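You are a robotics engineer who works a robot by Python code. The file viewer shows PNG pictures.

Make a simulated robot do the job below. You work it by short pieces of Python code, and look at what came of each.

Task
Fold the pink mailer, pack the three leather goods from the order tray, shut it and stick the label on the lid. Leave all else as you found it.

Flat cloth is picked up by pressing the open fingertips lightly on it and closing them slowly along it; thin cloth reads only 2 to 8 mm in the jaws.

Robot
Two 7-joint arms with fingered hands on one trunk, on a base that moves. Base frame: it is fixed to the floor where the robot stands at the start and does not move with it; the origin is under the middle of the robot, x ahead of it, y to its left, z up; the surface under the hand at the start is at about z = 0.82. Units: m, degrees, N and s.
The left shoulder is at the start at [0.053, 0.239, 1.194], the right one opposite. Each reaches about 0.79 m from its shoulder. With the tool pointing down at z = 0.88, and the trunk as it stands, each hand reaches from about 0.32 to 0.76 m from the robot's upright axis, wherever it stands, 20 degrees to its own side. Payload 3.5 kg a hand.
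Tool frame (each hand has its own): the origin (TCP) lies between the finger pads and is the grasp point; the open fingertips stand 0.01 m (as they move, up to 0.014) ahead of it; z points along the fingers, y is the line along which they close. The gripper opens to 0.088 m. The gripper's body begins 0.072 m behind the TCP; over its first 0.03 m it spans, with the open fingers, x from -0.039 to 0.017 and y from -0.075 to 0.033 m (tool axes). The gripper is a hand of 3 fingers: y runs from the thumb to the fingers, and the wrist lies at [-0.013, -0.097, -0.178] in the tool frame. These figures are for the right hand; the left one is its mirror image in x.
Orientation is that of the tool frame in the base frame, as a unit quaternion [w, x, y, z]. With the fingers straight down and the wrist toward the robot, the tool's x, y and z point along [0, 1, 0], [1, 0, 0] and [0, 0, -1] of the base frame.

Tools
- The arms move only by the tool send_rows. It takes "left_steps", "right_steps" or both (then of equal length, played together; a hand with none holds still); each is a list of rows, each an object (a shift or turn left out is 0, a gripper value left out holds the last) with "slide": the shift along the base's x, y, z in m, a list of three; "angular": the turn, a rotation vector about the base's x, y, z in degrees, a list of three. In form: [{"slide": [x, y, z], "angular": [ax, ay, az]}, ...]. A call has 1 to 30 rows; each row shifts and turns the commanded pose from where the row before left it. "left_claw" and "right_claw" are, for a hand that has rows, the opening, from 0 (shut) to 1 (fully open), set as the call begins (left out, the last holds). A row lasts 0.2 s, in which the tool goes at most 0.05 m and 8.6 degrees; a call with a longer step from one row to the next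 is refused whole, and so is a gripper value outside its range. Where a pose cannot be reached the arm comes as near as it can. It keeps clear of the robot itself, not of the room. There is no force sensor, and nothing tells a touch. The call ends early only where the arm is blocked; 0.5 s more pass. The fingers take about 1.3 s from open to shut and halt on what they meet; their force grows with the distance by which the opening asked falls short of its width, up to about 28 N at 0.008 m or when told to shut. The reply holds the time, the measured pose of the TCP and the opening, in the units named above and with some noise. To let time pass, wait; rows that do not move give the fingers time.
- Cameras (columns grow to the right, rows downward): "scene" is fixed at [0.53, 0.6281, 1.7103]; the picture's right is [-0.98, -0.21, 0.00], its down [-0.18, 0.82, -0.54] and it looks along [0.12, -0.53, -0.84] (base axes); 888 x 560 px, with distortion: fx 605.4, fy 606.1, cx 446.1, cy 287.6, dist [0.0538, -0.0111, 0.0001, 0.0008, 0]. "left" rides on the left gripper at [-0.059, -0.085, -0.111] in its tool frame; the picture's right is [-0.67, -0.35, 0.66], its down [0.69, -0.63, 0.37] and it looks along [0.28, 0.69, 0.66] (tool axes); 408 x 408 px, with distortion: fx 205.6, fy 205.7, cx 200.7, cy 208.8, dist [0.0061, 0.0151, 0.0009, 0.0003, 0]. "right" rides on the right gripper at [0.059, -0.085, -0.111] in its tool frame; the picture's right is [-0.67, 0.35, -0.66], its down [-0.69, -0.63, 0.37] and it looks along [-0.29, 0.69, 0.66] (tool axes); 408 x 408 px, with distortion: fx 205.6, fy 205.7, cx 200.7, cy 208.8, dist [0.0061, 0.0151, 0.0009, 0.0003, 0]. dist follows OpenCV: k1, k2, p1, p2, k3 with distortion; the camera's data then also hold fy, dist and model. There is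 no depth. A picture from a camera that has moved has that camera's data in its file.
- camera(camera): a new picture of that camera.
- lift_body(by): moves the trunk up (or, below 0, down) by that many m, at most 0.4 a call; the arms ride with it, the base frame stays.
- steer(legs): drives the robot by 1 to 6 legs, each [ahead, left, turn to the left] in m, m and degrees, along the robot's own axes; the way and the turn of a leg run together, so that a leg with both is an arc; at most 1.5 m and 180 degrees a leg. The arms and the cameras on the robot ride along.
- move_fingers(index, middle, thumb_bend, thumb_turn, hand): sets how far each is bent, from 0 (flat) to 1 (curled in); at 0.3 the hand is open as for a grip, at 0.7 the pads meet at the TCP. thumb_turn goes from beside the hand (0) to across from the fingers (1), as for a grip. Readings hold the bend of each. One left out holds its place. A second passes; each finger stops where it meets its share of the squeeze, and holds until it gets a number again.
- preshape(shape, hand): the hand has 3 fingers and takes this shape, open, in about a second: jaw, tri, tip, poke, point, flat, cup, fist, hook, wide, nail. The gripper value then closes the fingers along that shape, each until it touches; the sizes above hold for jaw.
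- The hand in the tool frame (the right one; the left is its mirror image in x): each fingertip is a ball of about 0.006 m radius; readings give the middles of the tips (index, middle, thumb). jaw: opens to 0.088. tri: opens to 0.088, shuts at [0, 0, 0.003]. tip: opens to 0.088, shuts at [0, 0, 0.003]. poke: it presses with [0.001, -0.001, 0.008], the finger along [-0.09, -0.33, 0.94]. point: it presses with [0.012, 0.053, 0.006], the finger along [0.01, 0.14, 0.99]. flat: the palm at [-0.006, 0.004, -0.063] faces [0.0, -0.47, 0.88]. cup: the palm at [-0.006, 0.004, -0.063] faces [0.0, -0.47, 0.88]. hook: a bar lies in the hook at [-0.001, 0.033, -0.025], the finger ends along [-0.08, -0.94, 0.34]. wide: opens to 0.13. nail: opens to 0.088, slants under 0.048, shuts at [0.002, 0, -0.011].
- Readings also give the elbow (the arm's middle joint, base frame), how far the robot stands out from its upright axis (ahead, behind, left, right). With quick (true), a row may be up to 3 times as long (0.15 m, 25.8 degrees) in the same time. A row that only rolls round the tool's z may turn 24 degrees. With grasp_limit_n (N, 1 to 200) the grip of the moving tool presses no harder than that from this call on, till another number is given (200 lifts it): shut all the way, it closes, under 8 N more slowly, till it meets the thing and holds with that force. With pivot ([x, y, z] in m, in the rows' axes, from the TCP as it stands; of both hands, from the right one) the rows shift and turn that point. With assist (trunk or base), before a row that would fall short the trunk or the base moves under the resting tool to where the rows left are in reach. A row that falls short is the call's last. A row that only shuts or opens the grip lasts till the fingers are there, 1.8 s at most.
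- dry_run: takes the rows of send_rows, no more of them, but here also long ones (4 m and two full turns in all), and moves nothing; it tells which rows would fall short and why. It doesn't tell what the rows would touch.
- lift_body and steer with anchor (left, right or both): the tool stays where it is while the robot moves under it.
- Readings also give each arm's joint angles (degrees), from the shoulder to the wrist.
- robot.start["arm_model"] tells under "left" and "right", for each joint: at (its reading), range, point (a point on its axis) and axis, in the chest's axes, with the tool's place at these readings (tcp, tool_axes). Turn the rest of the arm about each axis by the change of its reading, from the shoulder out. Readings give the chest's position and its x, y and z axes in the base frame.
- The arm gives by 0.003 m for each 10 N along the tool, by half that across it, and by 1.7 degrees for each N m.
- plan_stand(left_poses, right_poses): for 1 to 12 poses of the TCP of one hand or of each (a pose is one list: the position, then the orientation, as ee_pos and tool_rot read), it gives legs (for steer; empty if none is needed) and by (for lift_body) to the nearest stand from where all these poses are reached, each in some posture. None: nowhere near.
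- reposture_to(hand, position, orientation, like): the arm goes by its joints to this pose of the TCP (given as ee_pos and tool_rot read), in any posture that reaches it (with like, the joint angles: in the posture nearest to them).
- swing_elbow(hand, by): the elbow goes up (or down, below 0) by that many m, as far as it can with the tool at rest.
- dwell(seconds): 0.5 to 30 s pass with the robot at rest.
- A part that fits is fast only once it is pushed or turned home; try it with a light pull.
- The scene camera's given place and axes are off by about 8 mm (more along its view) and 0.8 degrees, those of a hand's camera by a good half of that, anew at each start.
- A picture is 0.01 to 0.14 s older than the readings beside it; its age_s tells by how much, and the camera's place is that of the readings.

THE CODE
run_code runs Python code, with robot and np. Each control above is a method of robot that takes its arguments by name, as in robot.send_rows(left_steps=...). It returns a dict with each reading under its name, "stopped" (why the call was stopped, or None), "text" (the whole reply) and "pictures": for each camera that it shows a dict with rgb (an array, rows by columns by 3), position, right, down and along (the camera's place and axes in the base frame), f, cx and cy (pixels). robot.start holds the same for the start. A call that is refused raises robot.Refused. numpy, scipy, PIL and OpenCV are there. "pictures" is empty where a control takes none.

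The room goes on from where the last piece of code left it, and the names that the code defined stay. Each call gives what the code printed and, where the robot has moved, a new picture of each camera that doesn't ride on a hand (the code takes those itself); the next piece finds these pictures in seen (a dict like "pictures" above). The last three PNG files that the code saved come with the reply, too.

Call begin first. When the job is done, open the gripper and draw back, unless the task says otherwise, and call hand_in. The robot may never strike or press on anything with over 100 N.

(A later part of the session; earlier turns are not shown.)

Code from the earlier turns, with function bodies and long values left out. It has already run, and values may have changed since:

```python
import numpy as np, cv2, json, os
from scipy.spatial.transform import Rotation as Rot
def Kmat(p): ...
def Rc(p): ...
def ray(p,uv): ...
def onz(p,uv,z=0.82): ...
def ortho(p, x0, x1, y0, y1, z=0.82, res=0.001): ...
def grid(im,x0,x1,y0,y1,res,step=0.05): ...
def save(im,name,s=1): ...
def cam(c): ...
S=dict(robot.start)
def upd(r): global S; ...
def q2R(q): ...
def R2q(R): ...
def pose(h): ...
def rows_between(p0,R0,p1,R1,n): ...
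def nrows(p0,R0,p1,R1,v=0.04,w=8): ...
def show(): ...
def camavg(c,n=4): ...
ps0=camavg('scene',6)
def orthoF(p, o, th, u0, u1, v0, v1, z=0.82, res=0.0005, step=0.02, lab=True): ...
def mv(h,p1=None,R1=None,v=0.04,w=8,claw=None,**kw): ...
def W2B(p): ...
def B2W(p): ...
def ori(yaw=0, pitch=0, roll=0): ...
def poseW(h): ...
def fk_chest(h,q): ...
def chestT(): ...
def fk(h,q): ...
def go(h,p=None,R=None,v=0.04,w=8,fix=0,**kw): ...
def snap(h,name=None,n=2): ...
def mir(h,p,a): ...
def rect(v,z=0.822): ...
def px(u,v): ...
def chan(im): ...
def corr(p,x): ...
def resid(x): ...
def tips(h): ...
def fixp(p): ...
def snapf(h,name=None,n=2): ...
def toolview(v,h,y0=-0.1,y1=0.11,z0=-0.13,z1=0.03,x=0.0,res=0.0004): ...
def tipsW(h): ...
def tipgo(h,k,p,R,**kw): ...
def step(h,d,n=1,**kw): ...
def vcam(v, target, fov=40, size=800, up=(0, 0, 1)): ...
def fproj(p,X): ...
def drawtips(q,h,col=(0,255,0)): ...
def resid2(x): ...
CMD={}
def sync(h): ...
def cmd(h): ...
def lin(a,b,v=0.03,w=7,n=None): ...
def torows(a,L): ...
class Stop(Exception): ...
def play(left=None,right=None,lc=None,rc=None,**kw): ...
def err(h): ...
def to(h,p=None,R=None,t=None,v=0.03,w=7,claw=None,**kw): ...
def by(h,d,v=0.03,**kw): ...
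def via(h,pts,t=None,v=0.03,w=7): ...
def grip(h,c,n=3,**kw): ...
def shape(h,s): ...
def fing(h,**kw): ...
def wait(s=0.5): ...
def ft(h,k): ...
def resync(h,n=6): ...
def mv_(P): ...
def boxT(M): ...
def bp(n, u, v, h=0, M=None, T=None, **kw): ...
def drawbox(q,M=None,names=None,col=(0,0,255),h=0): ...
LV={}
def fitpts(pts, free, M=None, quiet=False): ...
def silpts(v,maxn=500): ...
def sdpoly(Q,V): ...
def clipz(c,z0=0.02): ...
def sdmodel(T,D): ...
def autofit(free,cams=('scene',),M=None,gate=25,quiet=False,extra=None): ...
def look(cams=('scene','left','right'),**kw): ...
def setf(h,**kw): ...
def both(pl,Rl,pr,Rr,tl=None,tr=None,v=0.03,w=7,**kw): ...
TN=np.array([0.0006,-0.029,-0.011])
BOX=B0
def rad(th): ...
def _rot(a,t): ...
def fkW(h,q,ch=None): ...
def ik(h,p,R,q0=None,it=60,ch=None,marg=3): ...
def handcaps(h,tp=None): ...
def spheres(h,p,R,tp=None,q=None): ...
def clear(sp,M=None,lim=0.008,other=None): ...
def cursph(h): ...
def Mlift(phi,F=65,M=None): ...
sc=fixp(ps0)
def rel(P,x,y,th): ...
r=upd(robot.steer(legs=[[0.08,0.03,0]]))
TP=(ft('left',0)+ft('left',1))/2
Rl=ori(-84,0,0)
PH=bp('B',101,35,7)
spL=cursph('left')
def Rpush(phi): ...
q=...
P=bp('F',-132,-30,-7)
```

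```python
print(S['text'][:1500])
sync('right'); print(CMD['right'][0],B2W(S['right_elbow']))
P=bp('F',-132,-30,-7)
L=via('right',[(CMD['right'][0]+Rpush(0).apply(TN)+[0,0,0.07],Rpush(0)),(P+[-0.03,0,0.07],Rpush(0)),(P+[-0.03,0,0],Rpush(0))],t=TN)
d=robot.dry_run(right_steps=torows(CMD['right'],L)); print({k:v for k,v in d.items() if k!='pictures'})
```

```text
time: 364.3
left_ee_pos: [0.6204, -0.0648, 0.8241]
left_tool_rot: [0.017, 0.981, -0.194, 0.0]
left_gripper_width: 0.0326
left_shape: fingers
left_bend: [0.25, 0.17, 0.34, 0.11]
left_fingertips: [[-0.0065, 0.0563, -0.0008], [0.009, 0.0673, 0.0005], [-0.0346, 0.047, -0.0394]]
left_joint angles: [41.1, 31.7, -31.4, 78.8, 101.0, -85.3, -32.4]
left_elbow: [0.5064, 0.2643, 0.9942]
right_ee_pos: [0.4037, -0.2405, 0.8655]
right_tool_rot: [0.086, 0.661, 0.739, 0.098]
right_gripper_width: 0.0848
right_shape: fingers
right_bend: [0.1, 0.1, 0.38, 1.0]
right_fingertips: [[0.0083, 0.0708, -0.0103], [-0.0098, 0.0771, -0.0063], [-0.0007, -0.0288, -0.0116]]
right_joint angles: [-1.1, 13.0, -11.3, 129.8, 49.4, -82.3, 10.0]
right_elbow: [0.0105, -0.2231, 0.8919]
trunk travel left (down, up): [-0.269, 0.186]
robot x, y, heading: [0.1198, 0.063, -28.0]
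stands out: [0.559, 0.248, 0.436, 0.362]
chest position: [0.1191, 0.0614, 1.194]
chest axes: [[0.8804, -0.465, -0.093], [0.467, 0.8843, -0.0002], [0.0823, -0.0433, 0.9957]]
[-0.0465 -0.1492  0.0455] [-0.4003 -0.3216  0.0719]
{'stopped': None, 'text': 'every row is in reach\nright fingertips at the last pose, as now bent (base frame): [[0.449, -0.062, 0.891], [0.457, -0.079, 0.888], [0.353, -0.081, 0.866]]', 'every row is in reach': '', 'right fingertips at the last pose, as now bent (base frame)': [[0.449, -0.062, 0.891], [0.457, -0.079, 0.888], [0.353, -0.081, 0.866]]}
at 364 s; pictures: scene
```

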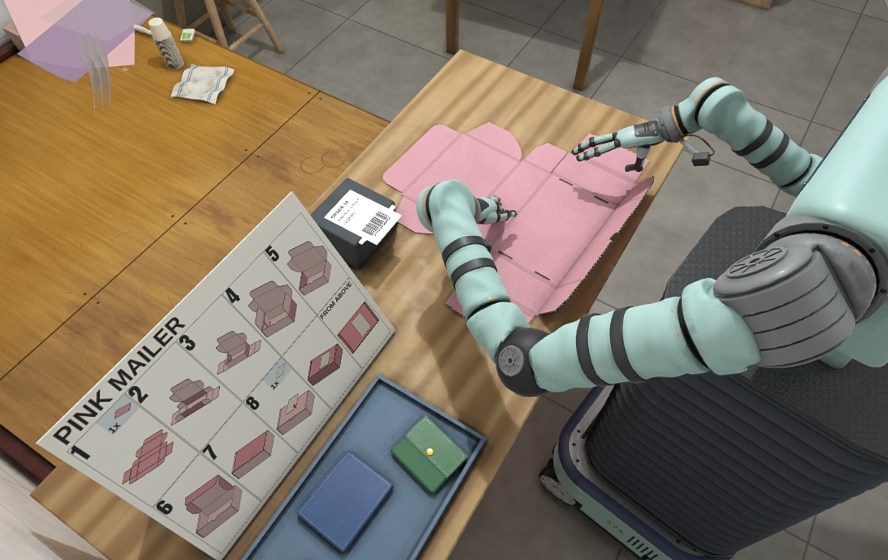

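```python
def dry(**P):
    for h,L in P.items():
        if L and len(L)>30: k=int(np.ceil(len(L)/30)); P[h]=L[k-1::k][:29]+[L[-1]]
    d=robot.dry_run(**{h+'_steps':torows(CMD[h],L) for h,L in P.items() if L}); return d['text']
def play(left=None,right=None,lc=None,rc=None,tol=0.016,**kw):
    P={h:list(L) for h,L in(('left',left),('right',right)) if L}
    n=max(len(L) for L in P.values())
    for h in P: P[h]+= [P[h][-1]]*(n-len(P[h]))
    t=dry(**P)
    if 'every row is in reach' not in t: print(t); raise Stop('dry run')
    for i in range(0,n,30):
        a={h+'_steps':torows(CMD[h],L[i:i+30]) for h,L in P.items()}
        if lc is not None: a['left_claw']=lc
        if rc is not None: a['right_claw']=rc
        r=upd(robot.send_rows(**a,**kw))
        for h,L in P.items(): CMD[h]=(np.array(L[i:i+30][-1][0],float),L[i:i+30][-1][1])
        odd=[l for l in r['text'].split('\n') if not l.startswith(('time','left_','right_','trunk travel','robot x','stands out','chest','left joints allow','right joints allow'))]
        if odd: print('NOTE',odd)
        bad=[h for h in P if np.linalg.norm(err(h)[0])>tol*1000 or np.linalg.norm(err(h)[1])>6]
        if r['stopped'] or bad or any('short' in l for l in odd):
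            print('STOPPED',r['stopped'],[(h,err(h)) for h in P])
            for h in P: sync(h)
            raise Stop(r['stopped'])
    return r
def elbow(h,d):
    r=upd(robot.swing_elbow(hand=h,by=d)); print(h,'elbow',B2W(S[h+'_elbow']),S[h+'_joint angles'],err(h))
by('right',[0,0,0.065]); resync('right',4)
elbow('right',0.08)
to('right',P+[-0.025,0,0.07],Rpush(0),t=TN); to('right',P+[-0.025,0,0],t=TN,v=0.02); to('right',P+[-0.004,0,0],t=TN,v=0.01); wait()
print(err('right'),S['right_joint angles'])
look(('scene','right'),fov={'scene':30,'right':100})
```

```text
right offset [1.3835 0.4383 0.15  ] [0.5353 0.5451 0.8078] [0. 0. 0.]
right elbow [-0.3169 -0.4539  0.15  ] [14.9, 43.2, -24.9, 138.0, 52.4, -79.7, 45.0] (array([-0.4,  0.3, -0.4]), array([-0.1, -0.1, -0. ]))
(array([-0.3,  0.9, -1.4]), array([ 0. , -0. ,  0.2])) [10.5, 21.0, -50.9, 132.0, 18.7, -83.7, 51.8]
at 377 s; pictures: scene, look.png
```

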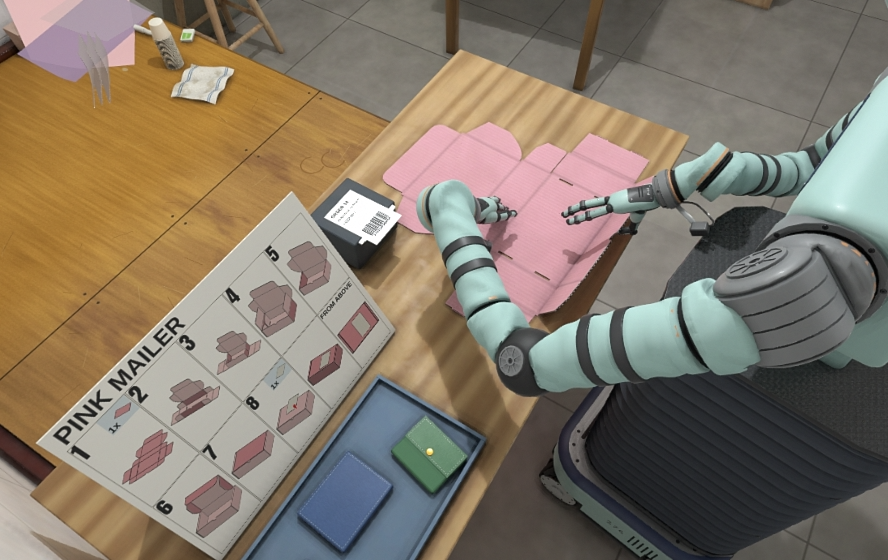

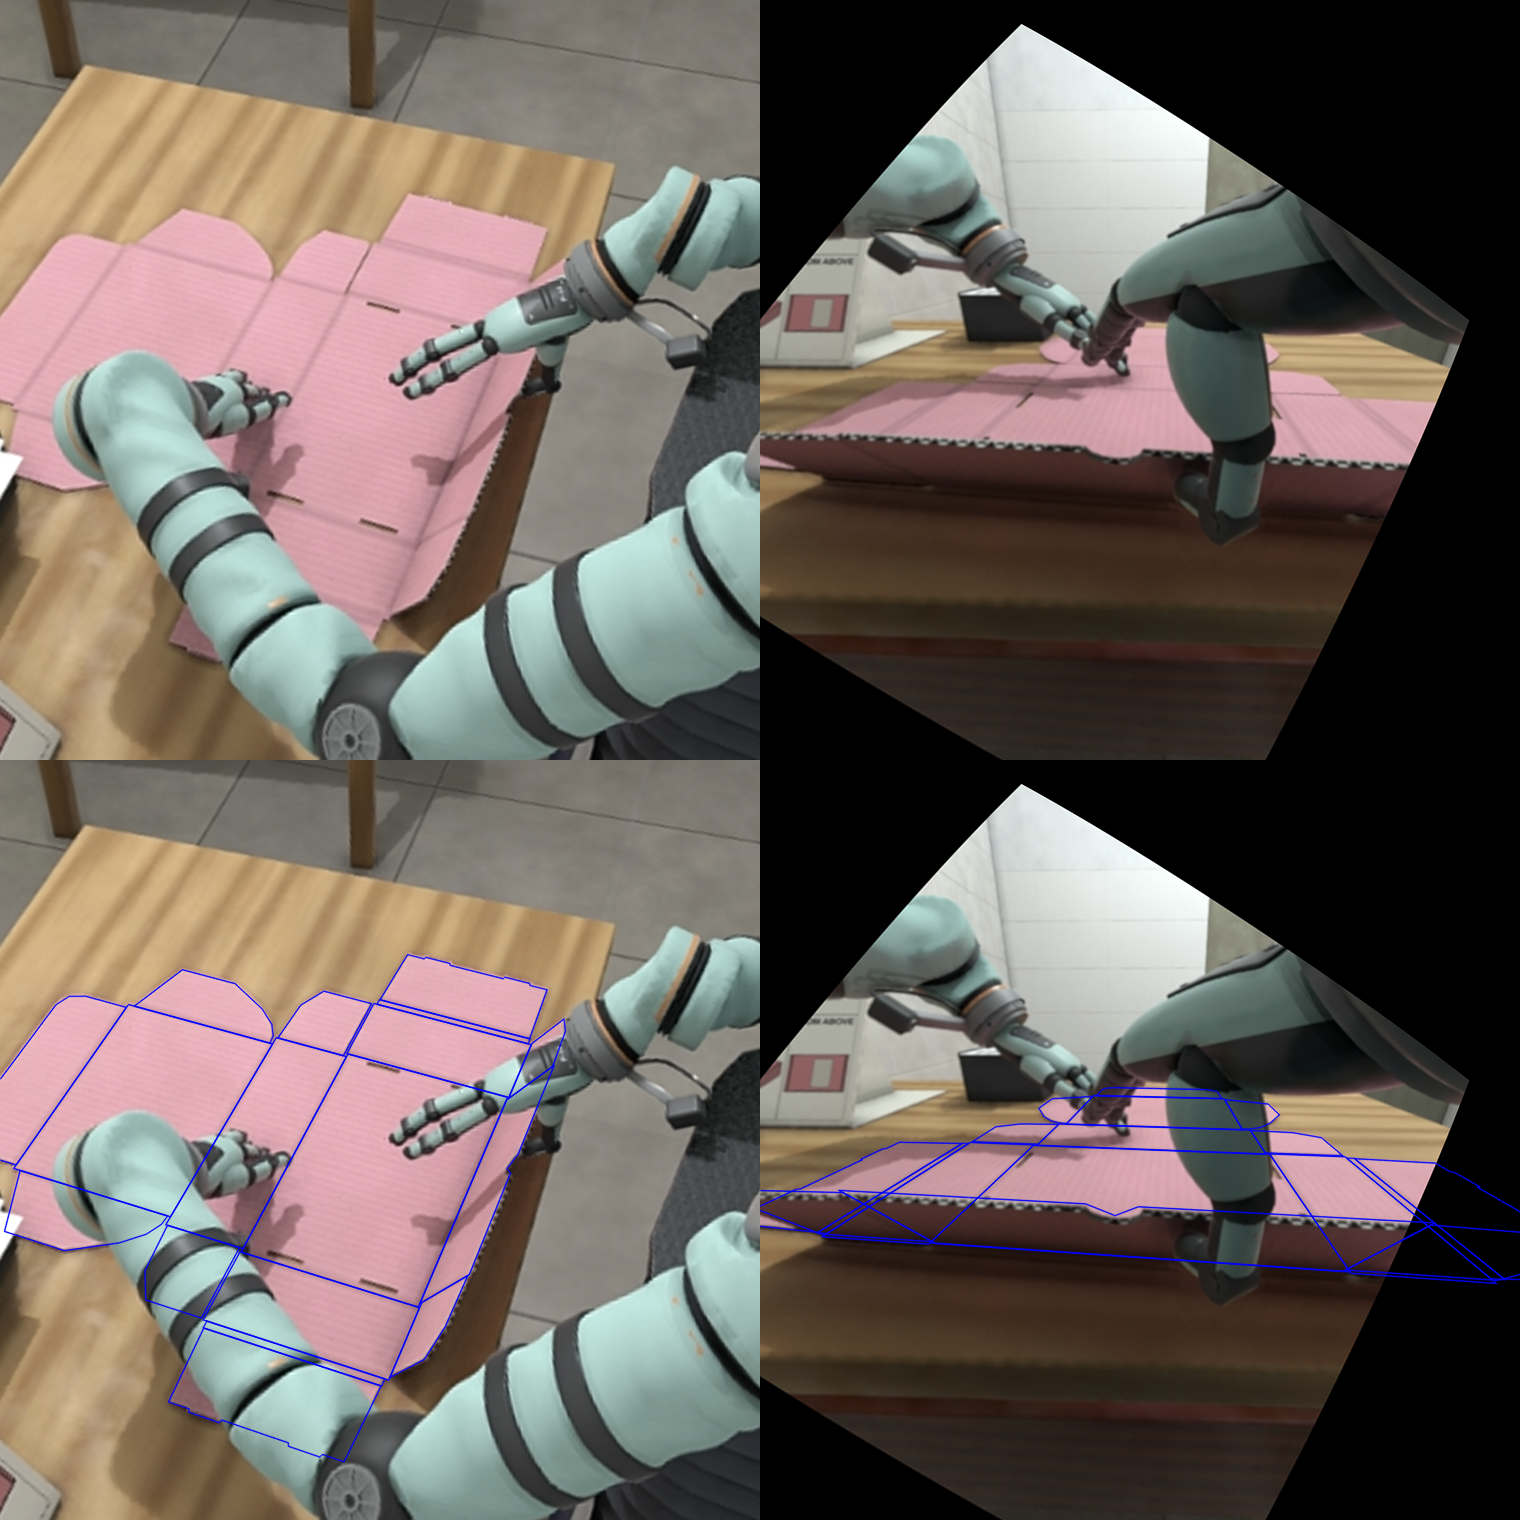

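```python
BOX['F']=55
def Fel(phi): return 55+min(phi,12)/12*6+phi*0.06
def liftpts(phis): return [(bp('F',-132,-30,-7,M=Mlift(p,Fel(p))),Rpush(p)) for p in phis]
play(right=via('right',liftpts(range(0,29,2)),t=TN)); wait()
print(err('left'),err('right'),S['right_elbow'],S['left_elbow'])
B0=dict(BOX); BOX=Mlift(28,Fel(28))
look(('scene','right'),fov={'scene':30,'right':100})
BOX.update(autofit(['u','v','z','yaw','F','ry','B'],('scene',))); look(('scene','right'),fov={'scene':30,'right':100},new=False)
print(bp('floor',74,0),bp('floor',74,0,M=B0)); BOX=B0
```

```text
(array([ 0.8, -3.1,  5. ]), array([-2.1, -0.6,  0. ])) (array([ 0.1,  0.7, -0.6]), array([-0. ,  0.1, -0. ])) [0.1688, -0.2537, 0.9264] [0.5051, 0.2582, 0.9983]
{'u': -0.0275, 'v': 0.0099, 'z': 0.0352, 'yaw': 4.6, 'F': 62.7, 'ry': 22.9, 'B': 23.0} sig [  1.    1.3   2.1   0.2 199.    1.1   1.3] n 301 med 0.24 in2mm 0.99
[0.0408 0.0154 0.0073] [0.0442 0.0108 0.001 ]
at 381 s; pictures: scene, look.png
```

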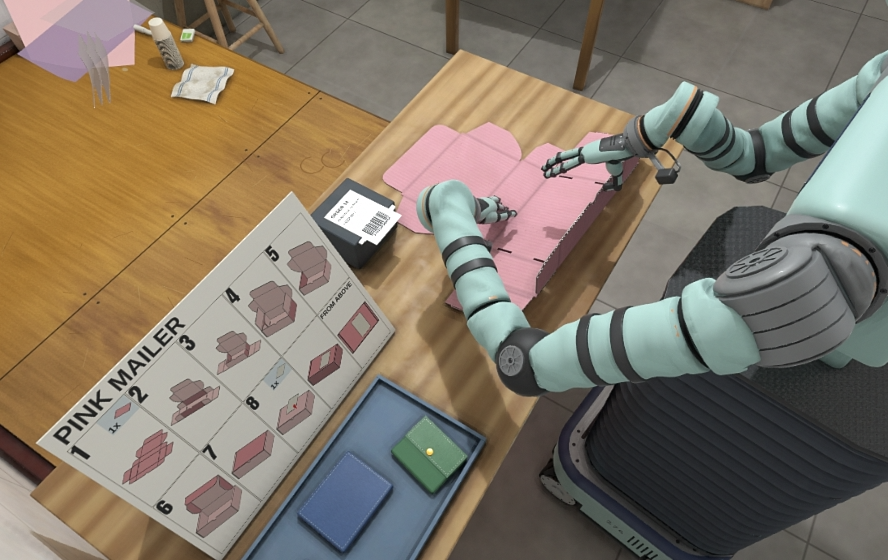

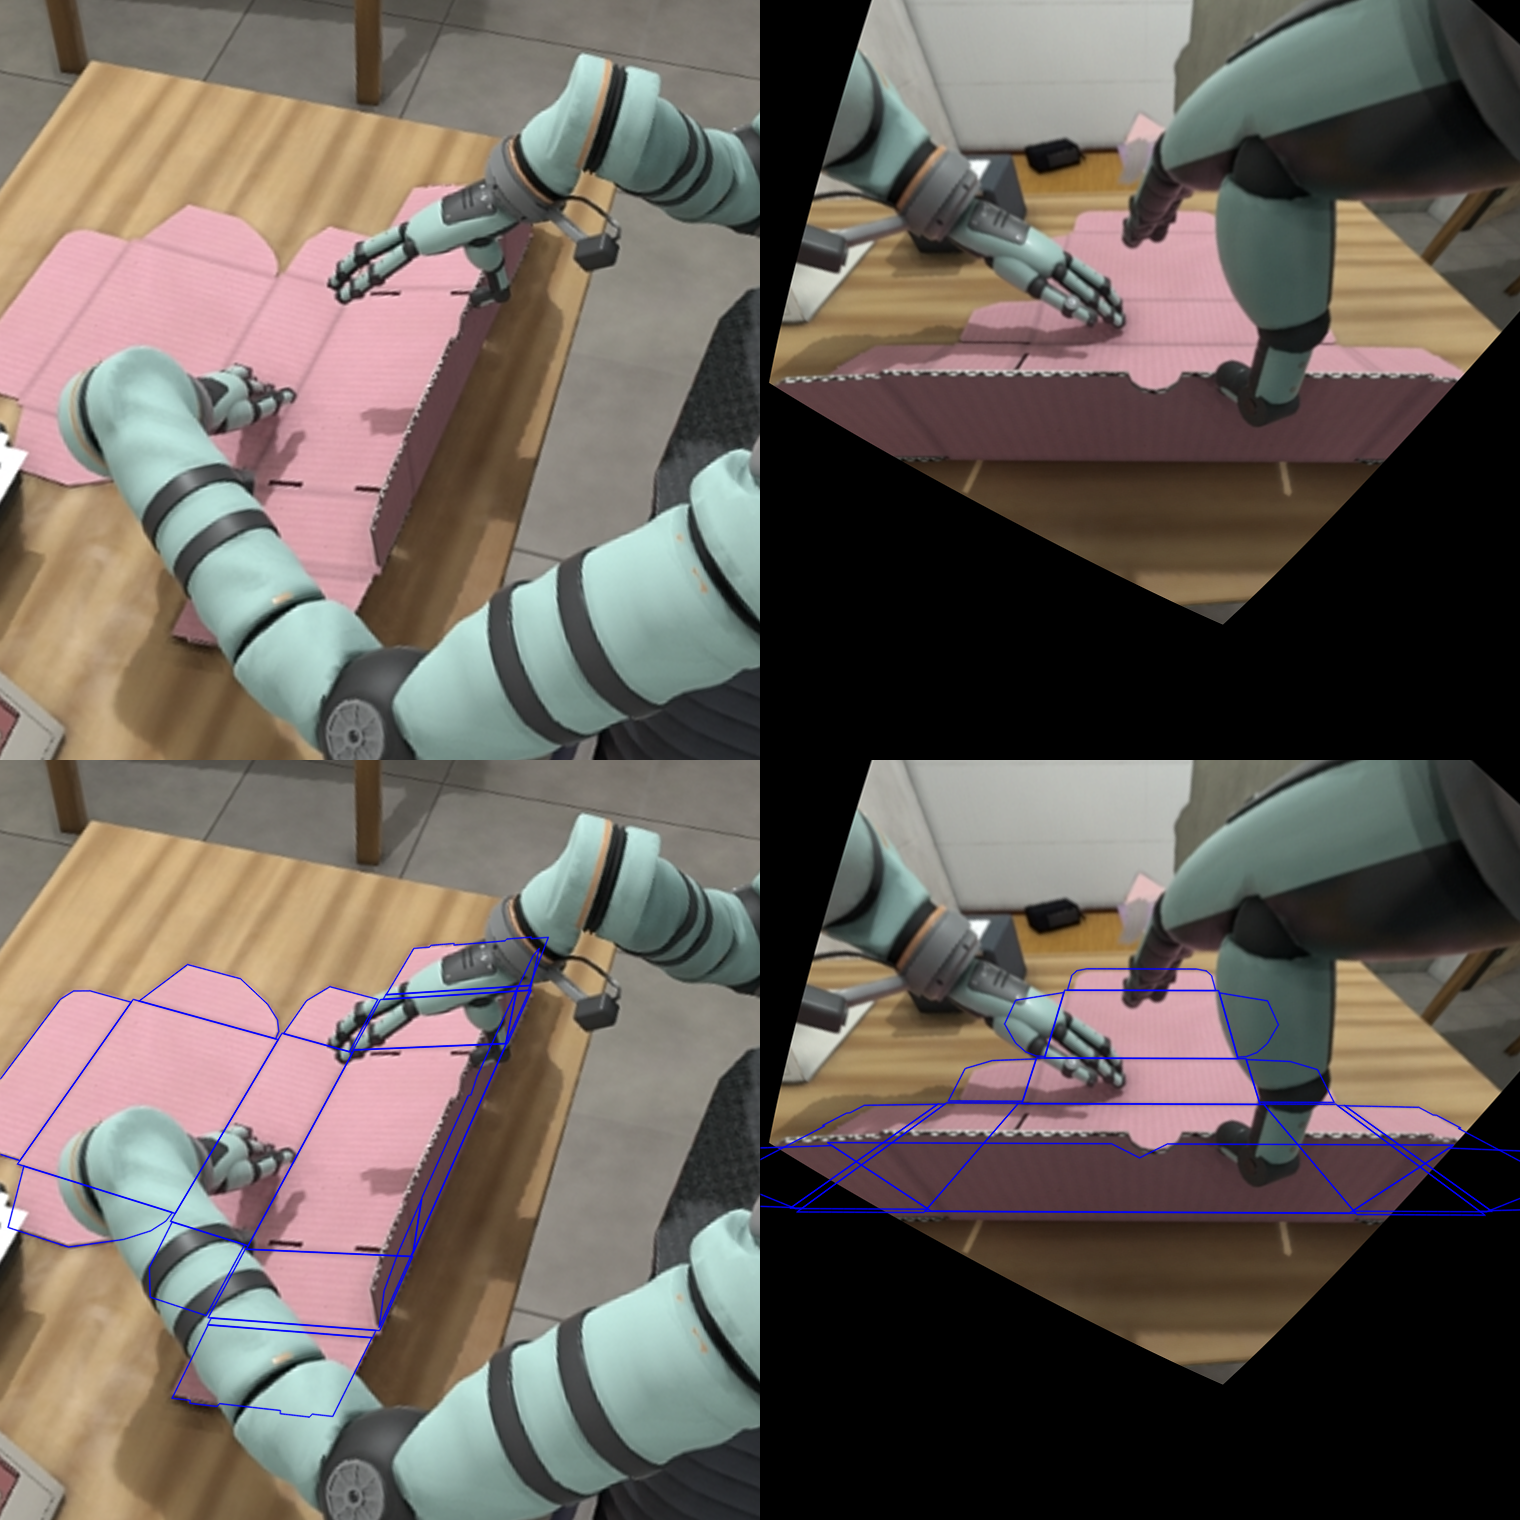

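```python
def Fel(phi): return 70+(phi-23)*0.1
def liftpts(phis): return [(bp('F',-129,-30,-7,M=Mlift(p,Fel(p))),Rpush(p)) for p in phis]
print(tipsW('right')[2],liftpts([23])[0][0])
play(right=via('right',liftpts(range(23,42,2)),t=TN,v=0.005)); wait()
B0=dict(BOX); BOX=Mlift(41,Fel(41))
look(('scene','right'),fov={'scene':30,'right':100},name='a.png'); BOX=B0
print(err('left'),err('right'),clear(cursph('left'),Mlift(55,73),0.012))
```

```text
[-0.0911 -0.0293  0.1278] [-0.0934 -0.0301  0.1141]
(array([ 0.2, -3.2,  4.6]), array([-2. , -0.6, -0.1])) (array([-0.4, -1.1, -0.1]), array([-0.1, -0.1,  0.5])) {('thumb2', 'floor'): 9.3, ('middle2', 'B'): -2.1, ('index2', 'B'): 4.8, ('middle2', 'table'): -0.1, ('index2', 'table'): 6.8}
at 386 s; pictures: scene, a.png
```

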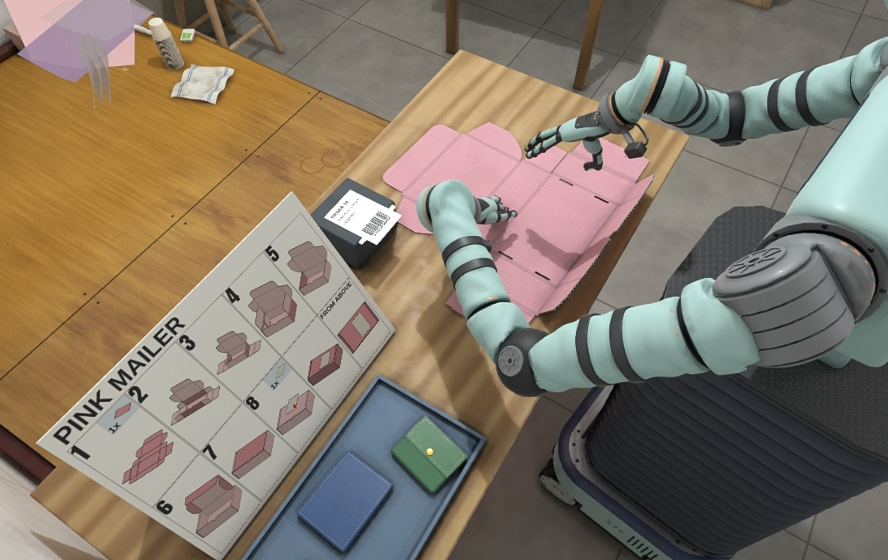

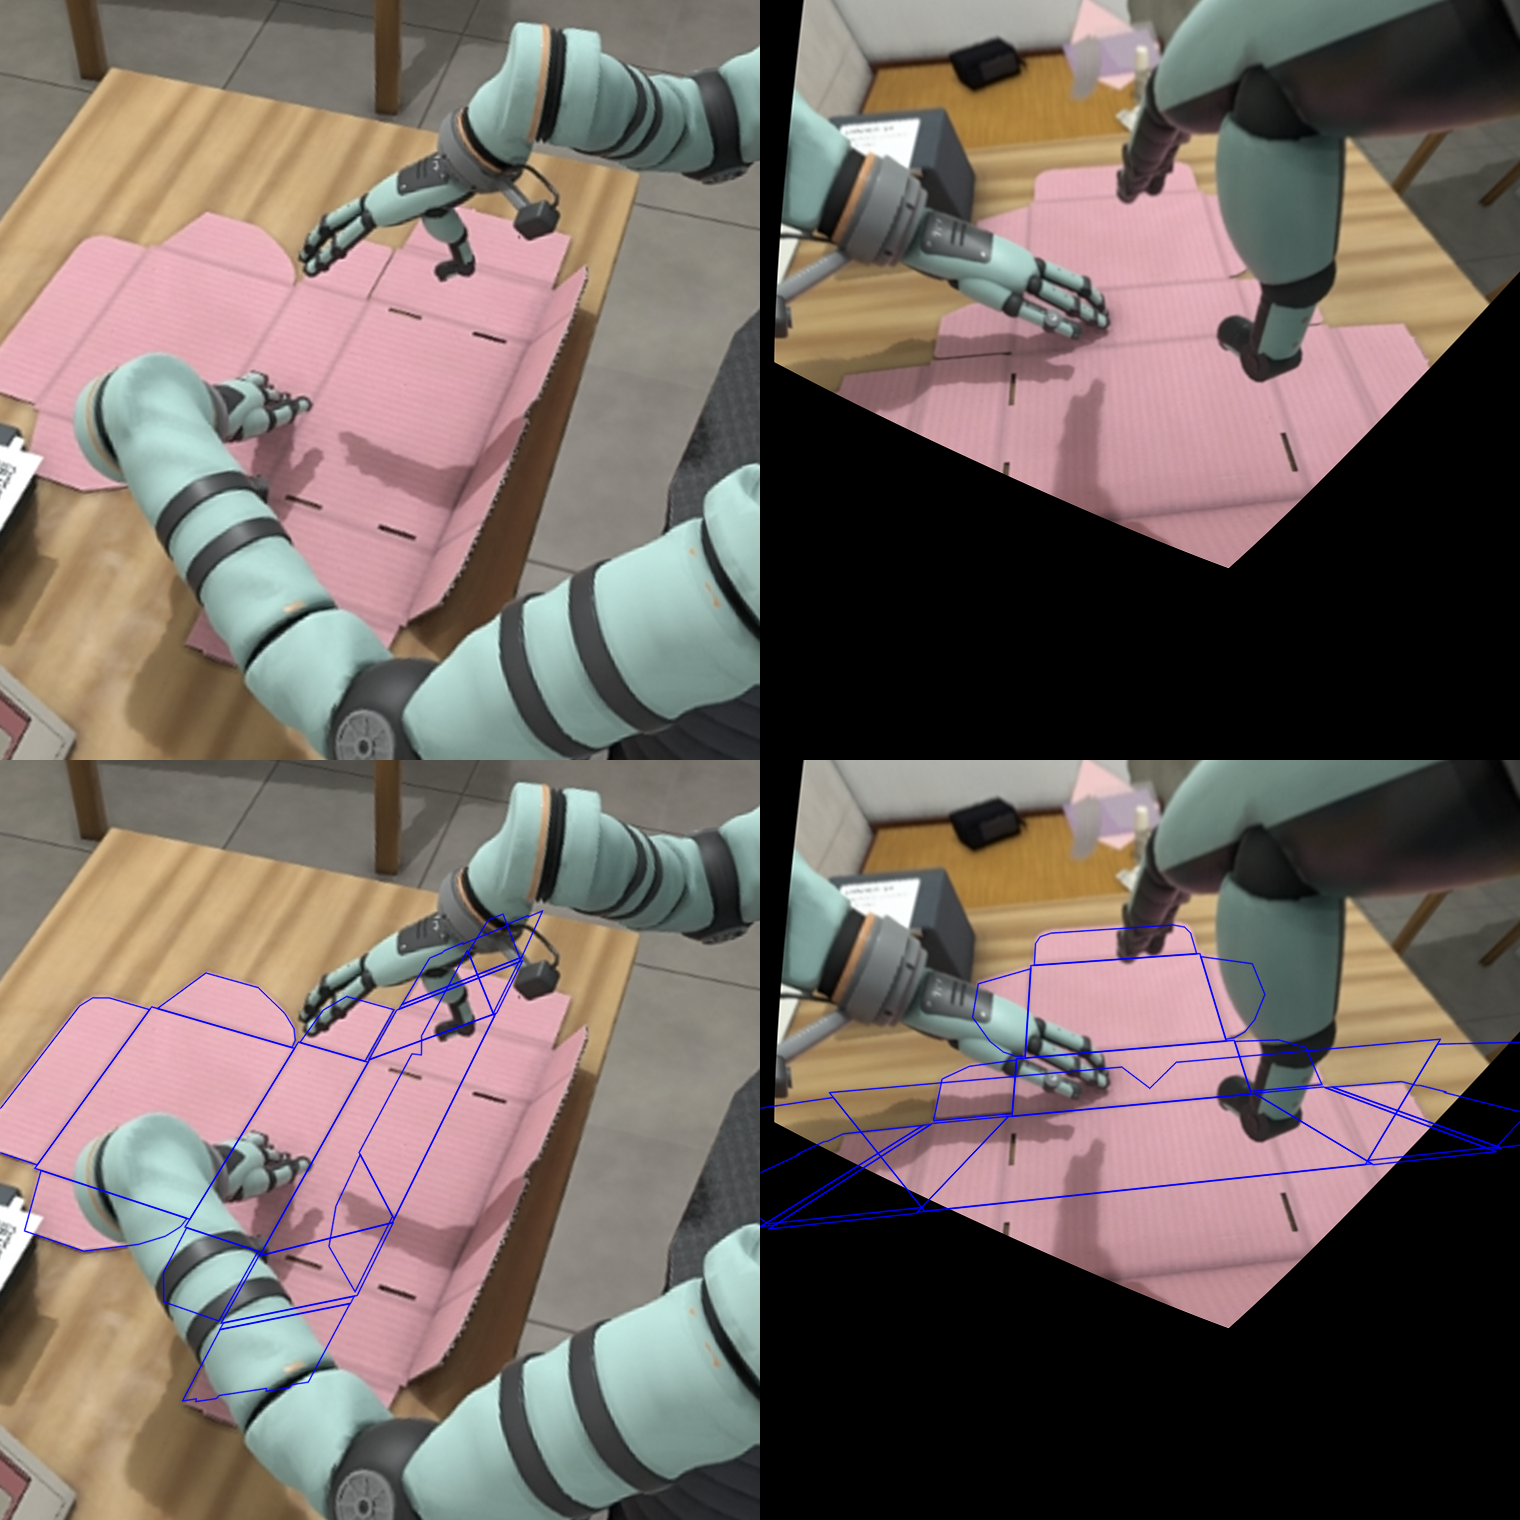

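```python
to('right',[0.02,-0.26,0.12],ori(50,5,0))
by('left',[0,0,0.012],v=0.004); by('left',[0,0.03,0.1]); to('left',[-0.03,0.2,0.16],ori(-40,0,0)); wait(1)
look(target=[0.1,0,0.0])
BOX['B']=3
BOX.update(autofit(['u','v','yaw','B','lid','T','DL','DR'],('scene','left','right'))); look(new=False,target=[0.1,0,0.0])
```

```text
{'u': -0.029, 'v': 0.0038, 'yaw': 4.6, 'B': 0.7, 'lid': 0.1, 'T': -0.8, 'DL': -1.3, 'DR': -1.0} sig [0.2 0.1 0.  0.4 0.6 1.  1.4 0.9] n 1316 med 0.73 in2mm 0.81
at 395 s; pictures: scene, look.png
```

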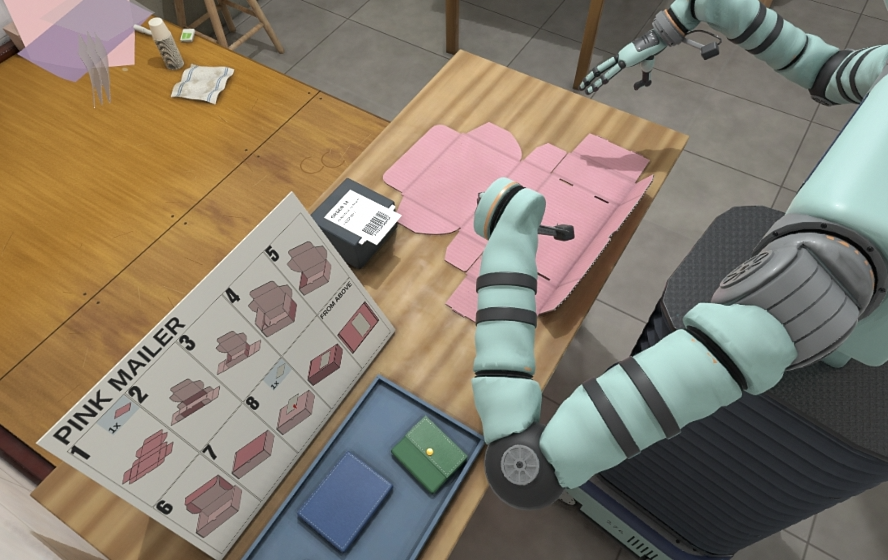

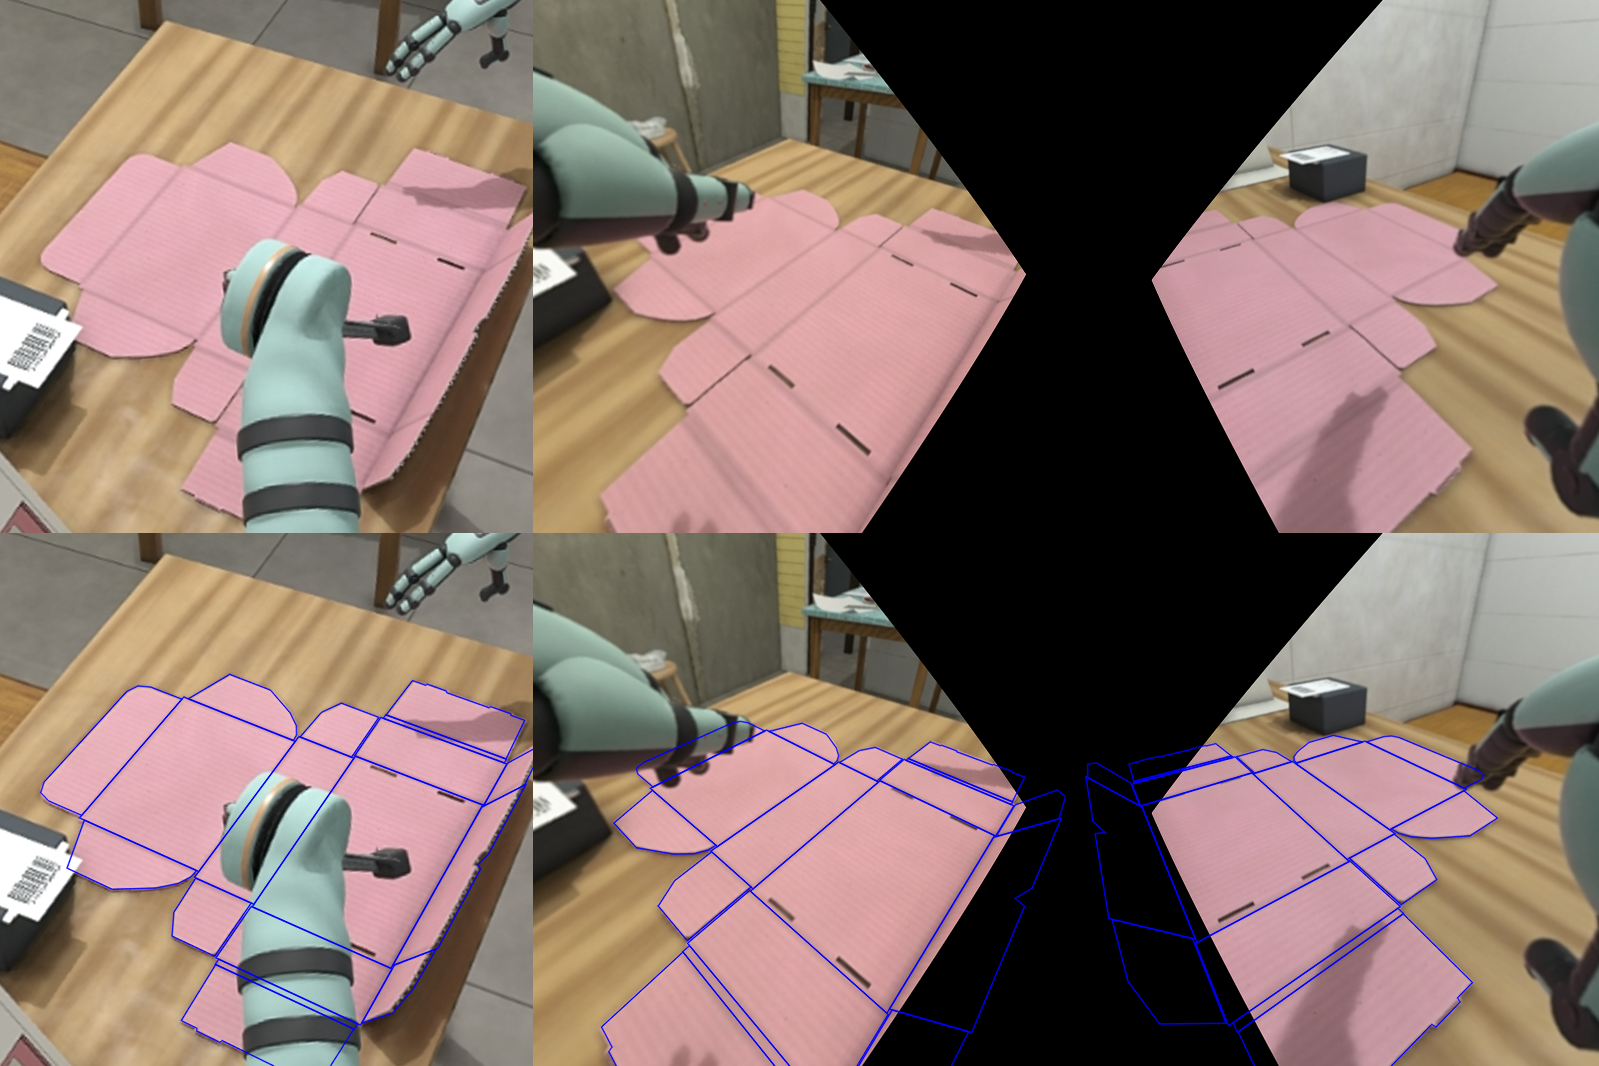

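```python
BOX.update(u=-0.0295,v=0.0045,yaw=4.5,B=0,lid=0,T=0,DL=0,DR=0,F=55)
def check(h,pts,Ms,t,other=None,lim=0.01,tp=None,skip=()):
    q=None
    for (p,R),M in zip(pts,Ms):
        p=np.array(p)-R.apply(t); q,e=ik(h,p,R,q)
        print(p.round(3),q.round(),round(e,3),{k:v for k,v in clear(spheres(h,p,R,tp,q),M,lim,other).items() if k not in skip})
def press(h,P,R,t,d=0.008,up=0.08):
    to(h,P+[0,0,up],R,t=t); to(h,P+[0,0,0.008],t=t); to(h,P+[0,0,-d],t=t,v=0.005); wait(); print(h,'press',err(h))
press('left',bp('floor',15,25,7),ori(-84,0,0),TP,0.010)
spL=cursph('left')
def Rf(th): return ori(35-(th-55)/3,15-(th-55)*0.15,0)
def fpts(ths): return [(bp('F',-129,-30,-7,F=th),Rf(th)) for th in ths]
ths=[50,70,90,110,130,140]
check('right',fpts(ths),[{**BOX,'F':t} for t in ths],TN,spL)
print(clear(spL,{**BOX,'F':135},0.015))
```

```text
left press (array([ 1.2, -1.1,  7.3]), array([-2.2, -0.7,  0.1]))
[-0.116 -0.016  0.036] [ -2.  10. -41. 130.  19. -77.  28.] 0.0 {('thumb2', 'F'): -0.4, ('thumb1', 'F'): 8.2}
[-0.099 -0.018  0.046] [ -1.   3. -39. 129.  17. -87.  33.] 0.0 {('thumb2', 'F'): -0.5}
[-0.08 -0.02  0.05] [  1.  -4. -36. 126.  14. -93.  36.] 0.0 {('thumb2', 'F'): -0.5}
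[-0.06  -0.022  0.048] [  3.  -9. -33. 121.  10. -97.  40.] 0.0 {('thumb2', 'F'): -0.5}
[-0.042 -0.024  0.039] [  6. -13. -30. 115.   7. -99.  44.] 0.0 {('thumb2', 'F'): -0.5}
[-0.034 -0.025  0.032] [  7. -15. -28. 112.   5. -99.  46.] 0.0 {('thumb2', 'F'): -0.4}
{('middle2', 'floor'): -1.3, ('index2', 'floor'): 5.8, ('thumb1', 'F'): 1.7, ('thumb2', 'F'): -0.4, ('thumb0', 'F'): 13.1, ('middle2', 'table'): 0.7, ('index2', 'table'): 7.8}
at 400 s; pictures: scene
```

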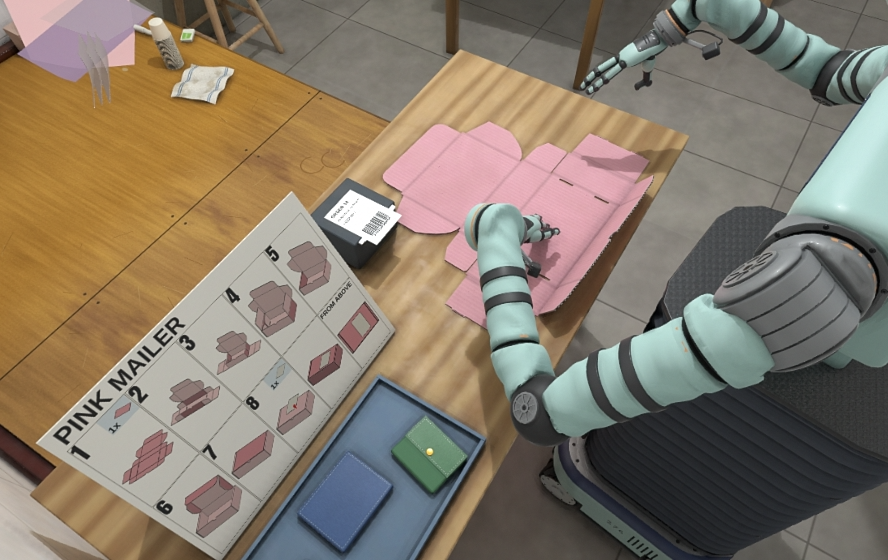

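```python
print(S['left_fingertips'],S['left_bend'])
by('left',[0,0,0.025],v=0.008); print(setf('left',index=0.22,middle=0.18)); TP=(ft('left',0)+ft('left',1))/2
press('left',bp('floor',35,20,7),ori(-84,0,0),TP,0.010,0.02); print(S['left_fingertips'])
P=bp('F',-129,-30,-7)
to('right',[-0.07,-0.2,0.10],Rf(55),t=TN)
to('right',P+[-0.025,0,0.065],Rf(55),t=TN); to('right',P+[-0.025,0,0],t=TN,v=0.02)
play(right=via('right',fpts(range(48,101,4)),t=TN,v=0.012)); wait()
BOX['F']=100
look(('scene','right'),fov={'scene':30,'right':100})
BOX.update(autofit(['u','v','yaw'],('scene',)))
play(right=via('right',fpts(range(100,129,4)),t=TN,v=0.012)); wait(); print(err('left'),err('right'))
BOX['F']=126
look(('scene','right'),fov={'scene':30,'right':100})
BOX.update(autofit(['u','v','yaw'],('scene',)))
look(('scene','right'),fov={'scene':30,'right':100},new=False,name='a.png')
play(right=via('right',fpts(range(124,70,-6)),t=TN,v=0.012)); wait(1)
BOX['F']=88
look(('scene','right'),fov={'scene':30,'right':100})
```

```text
[[-0.0079, 0.0677, -0.0074], [0.009, 0.0667, -0.0002], [-0.0346, 0.047, -0.0394]] [0.13, 0.18, 0.34, 0.06]
([0.23, 0.18, 0.33, 0.16], [[-0.0065, 0.0589, -0.0031], [0.009, 0.0667, -0.0002], [-0.0346, 0.047, -0.0394]])
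left press (array([ 1.3, -1. ,  6.9]), array([-2.6, -0.9, -0.1]))
[[-0.0059, 0.0561, -0.0006], [0.009, 0.0679, 0.0001], [-0.0346, 0.047, -0.0394]]
{'u': -0.0296, 'v': 0.0043, 'yaw': 4.6} sig [0.3 0.4 0.1] n 474 med 0.94 in2mm 0.74
(array([ 2.3, -2.4,  7.2]), array([-2.3, -0.8,  0.2])) (array([-1.9,  1.2,  1.8]), array([-0.1, -0.2,  0.3]))
{'u': -0.0297, 'v': 0.0046, 'yaw': 4.5} sig [0.3 0.5 0.1] n 284 med 0.75 in2mm 0.76
at 422 s; pictures: scene, a.png, look.png
```

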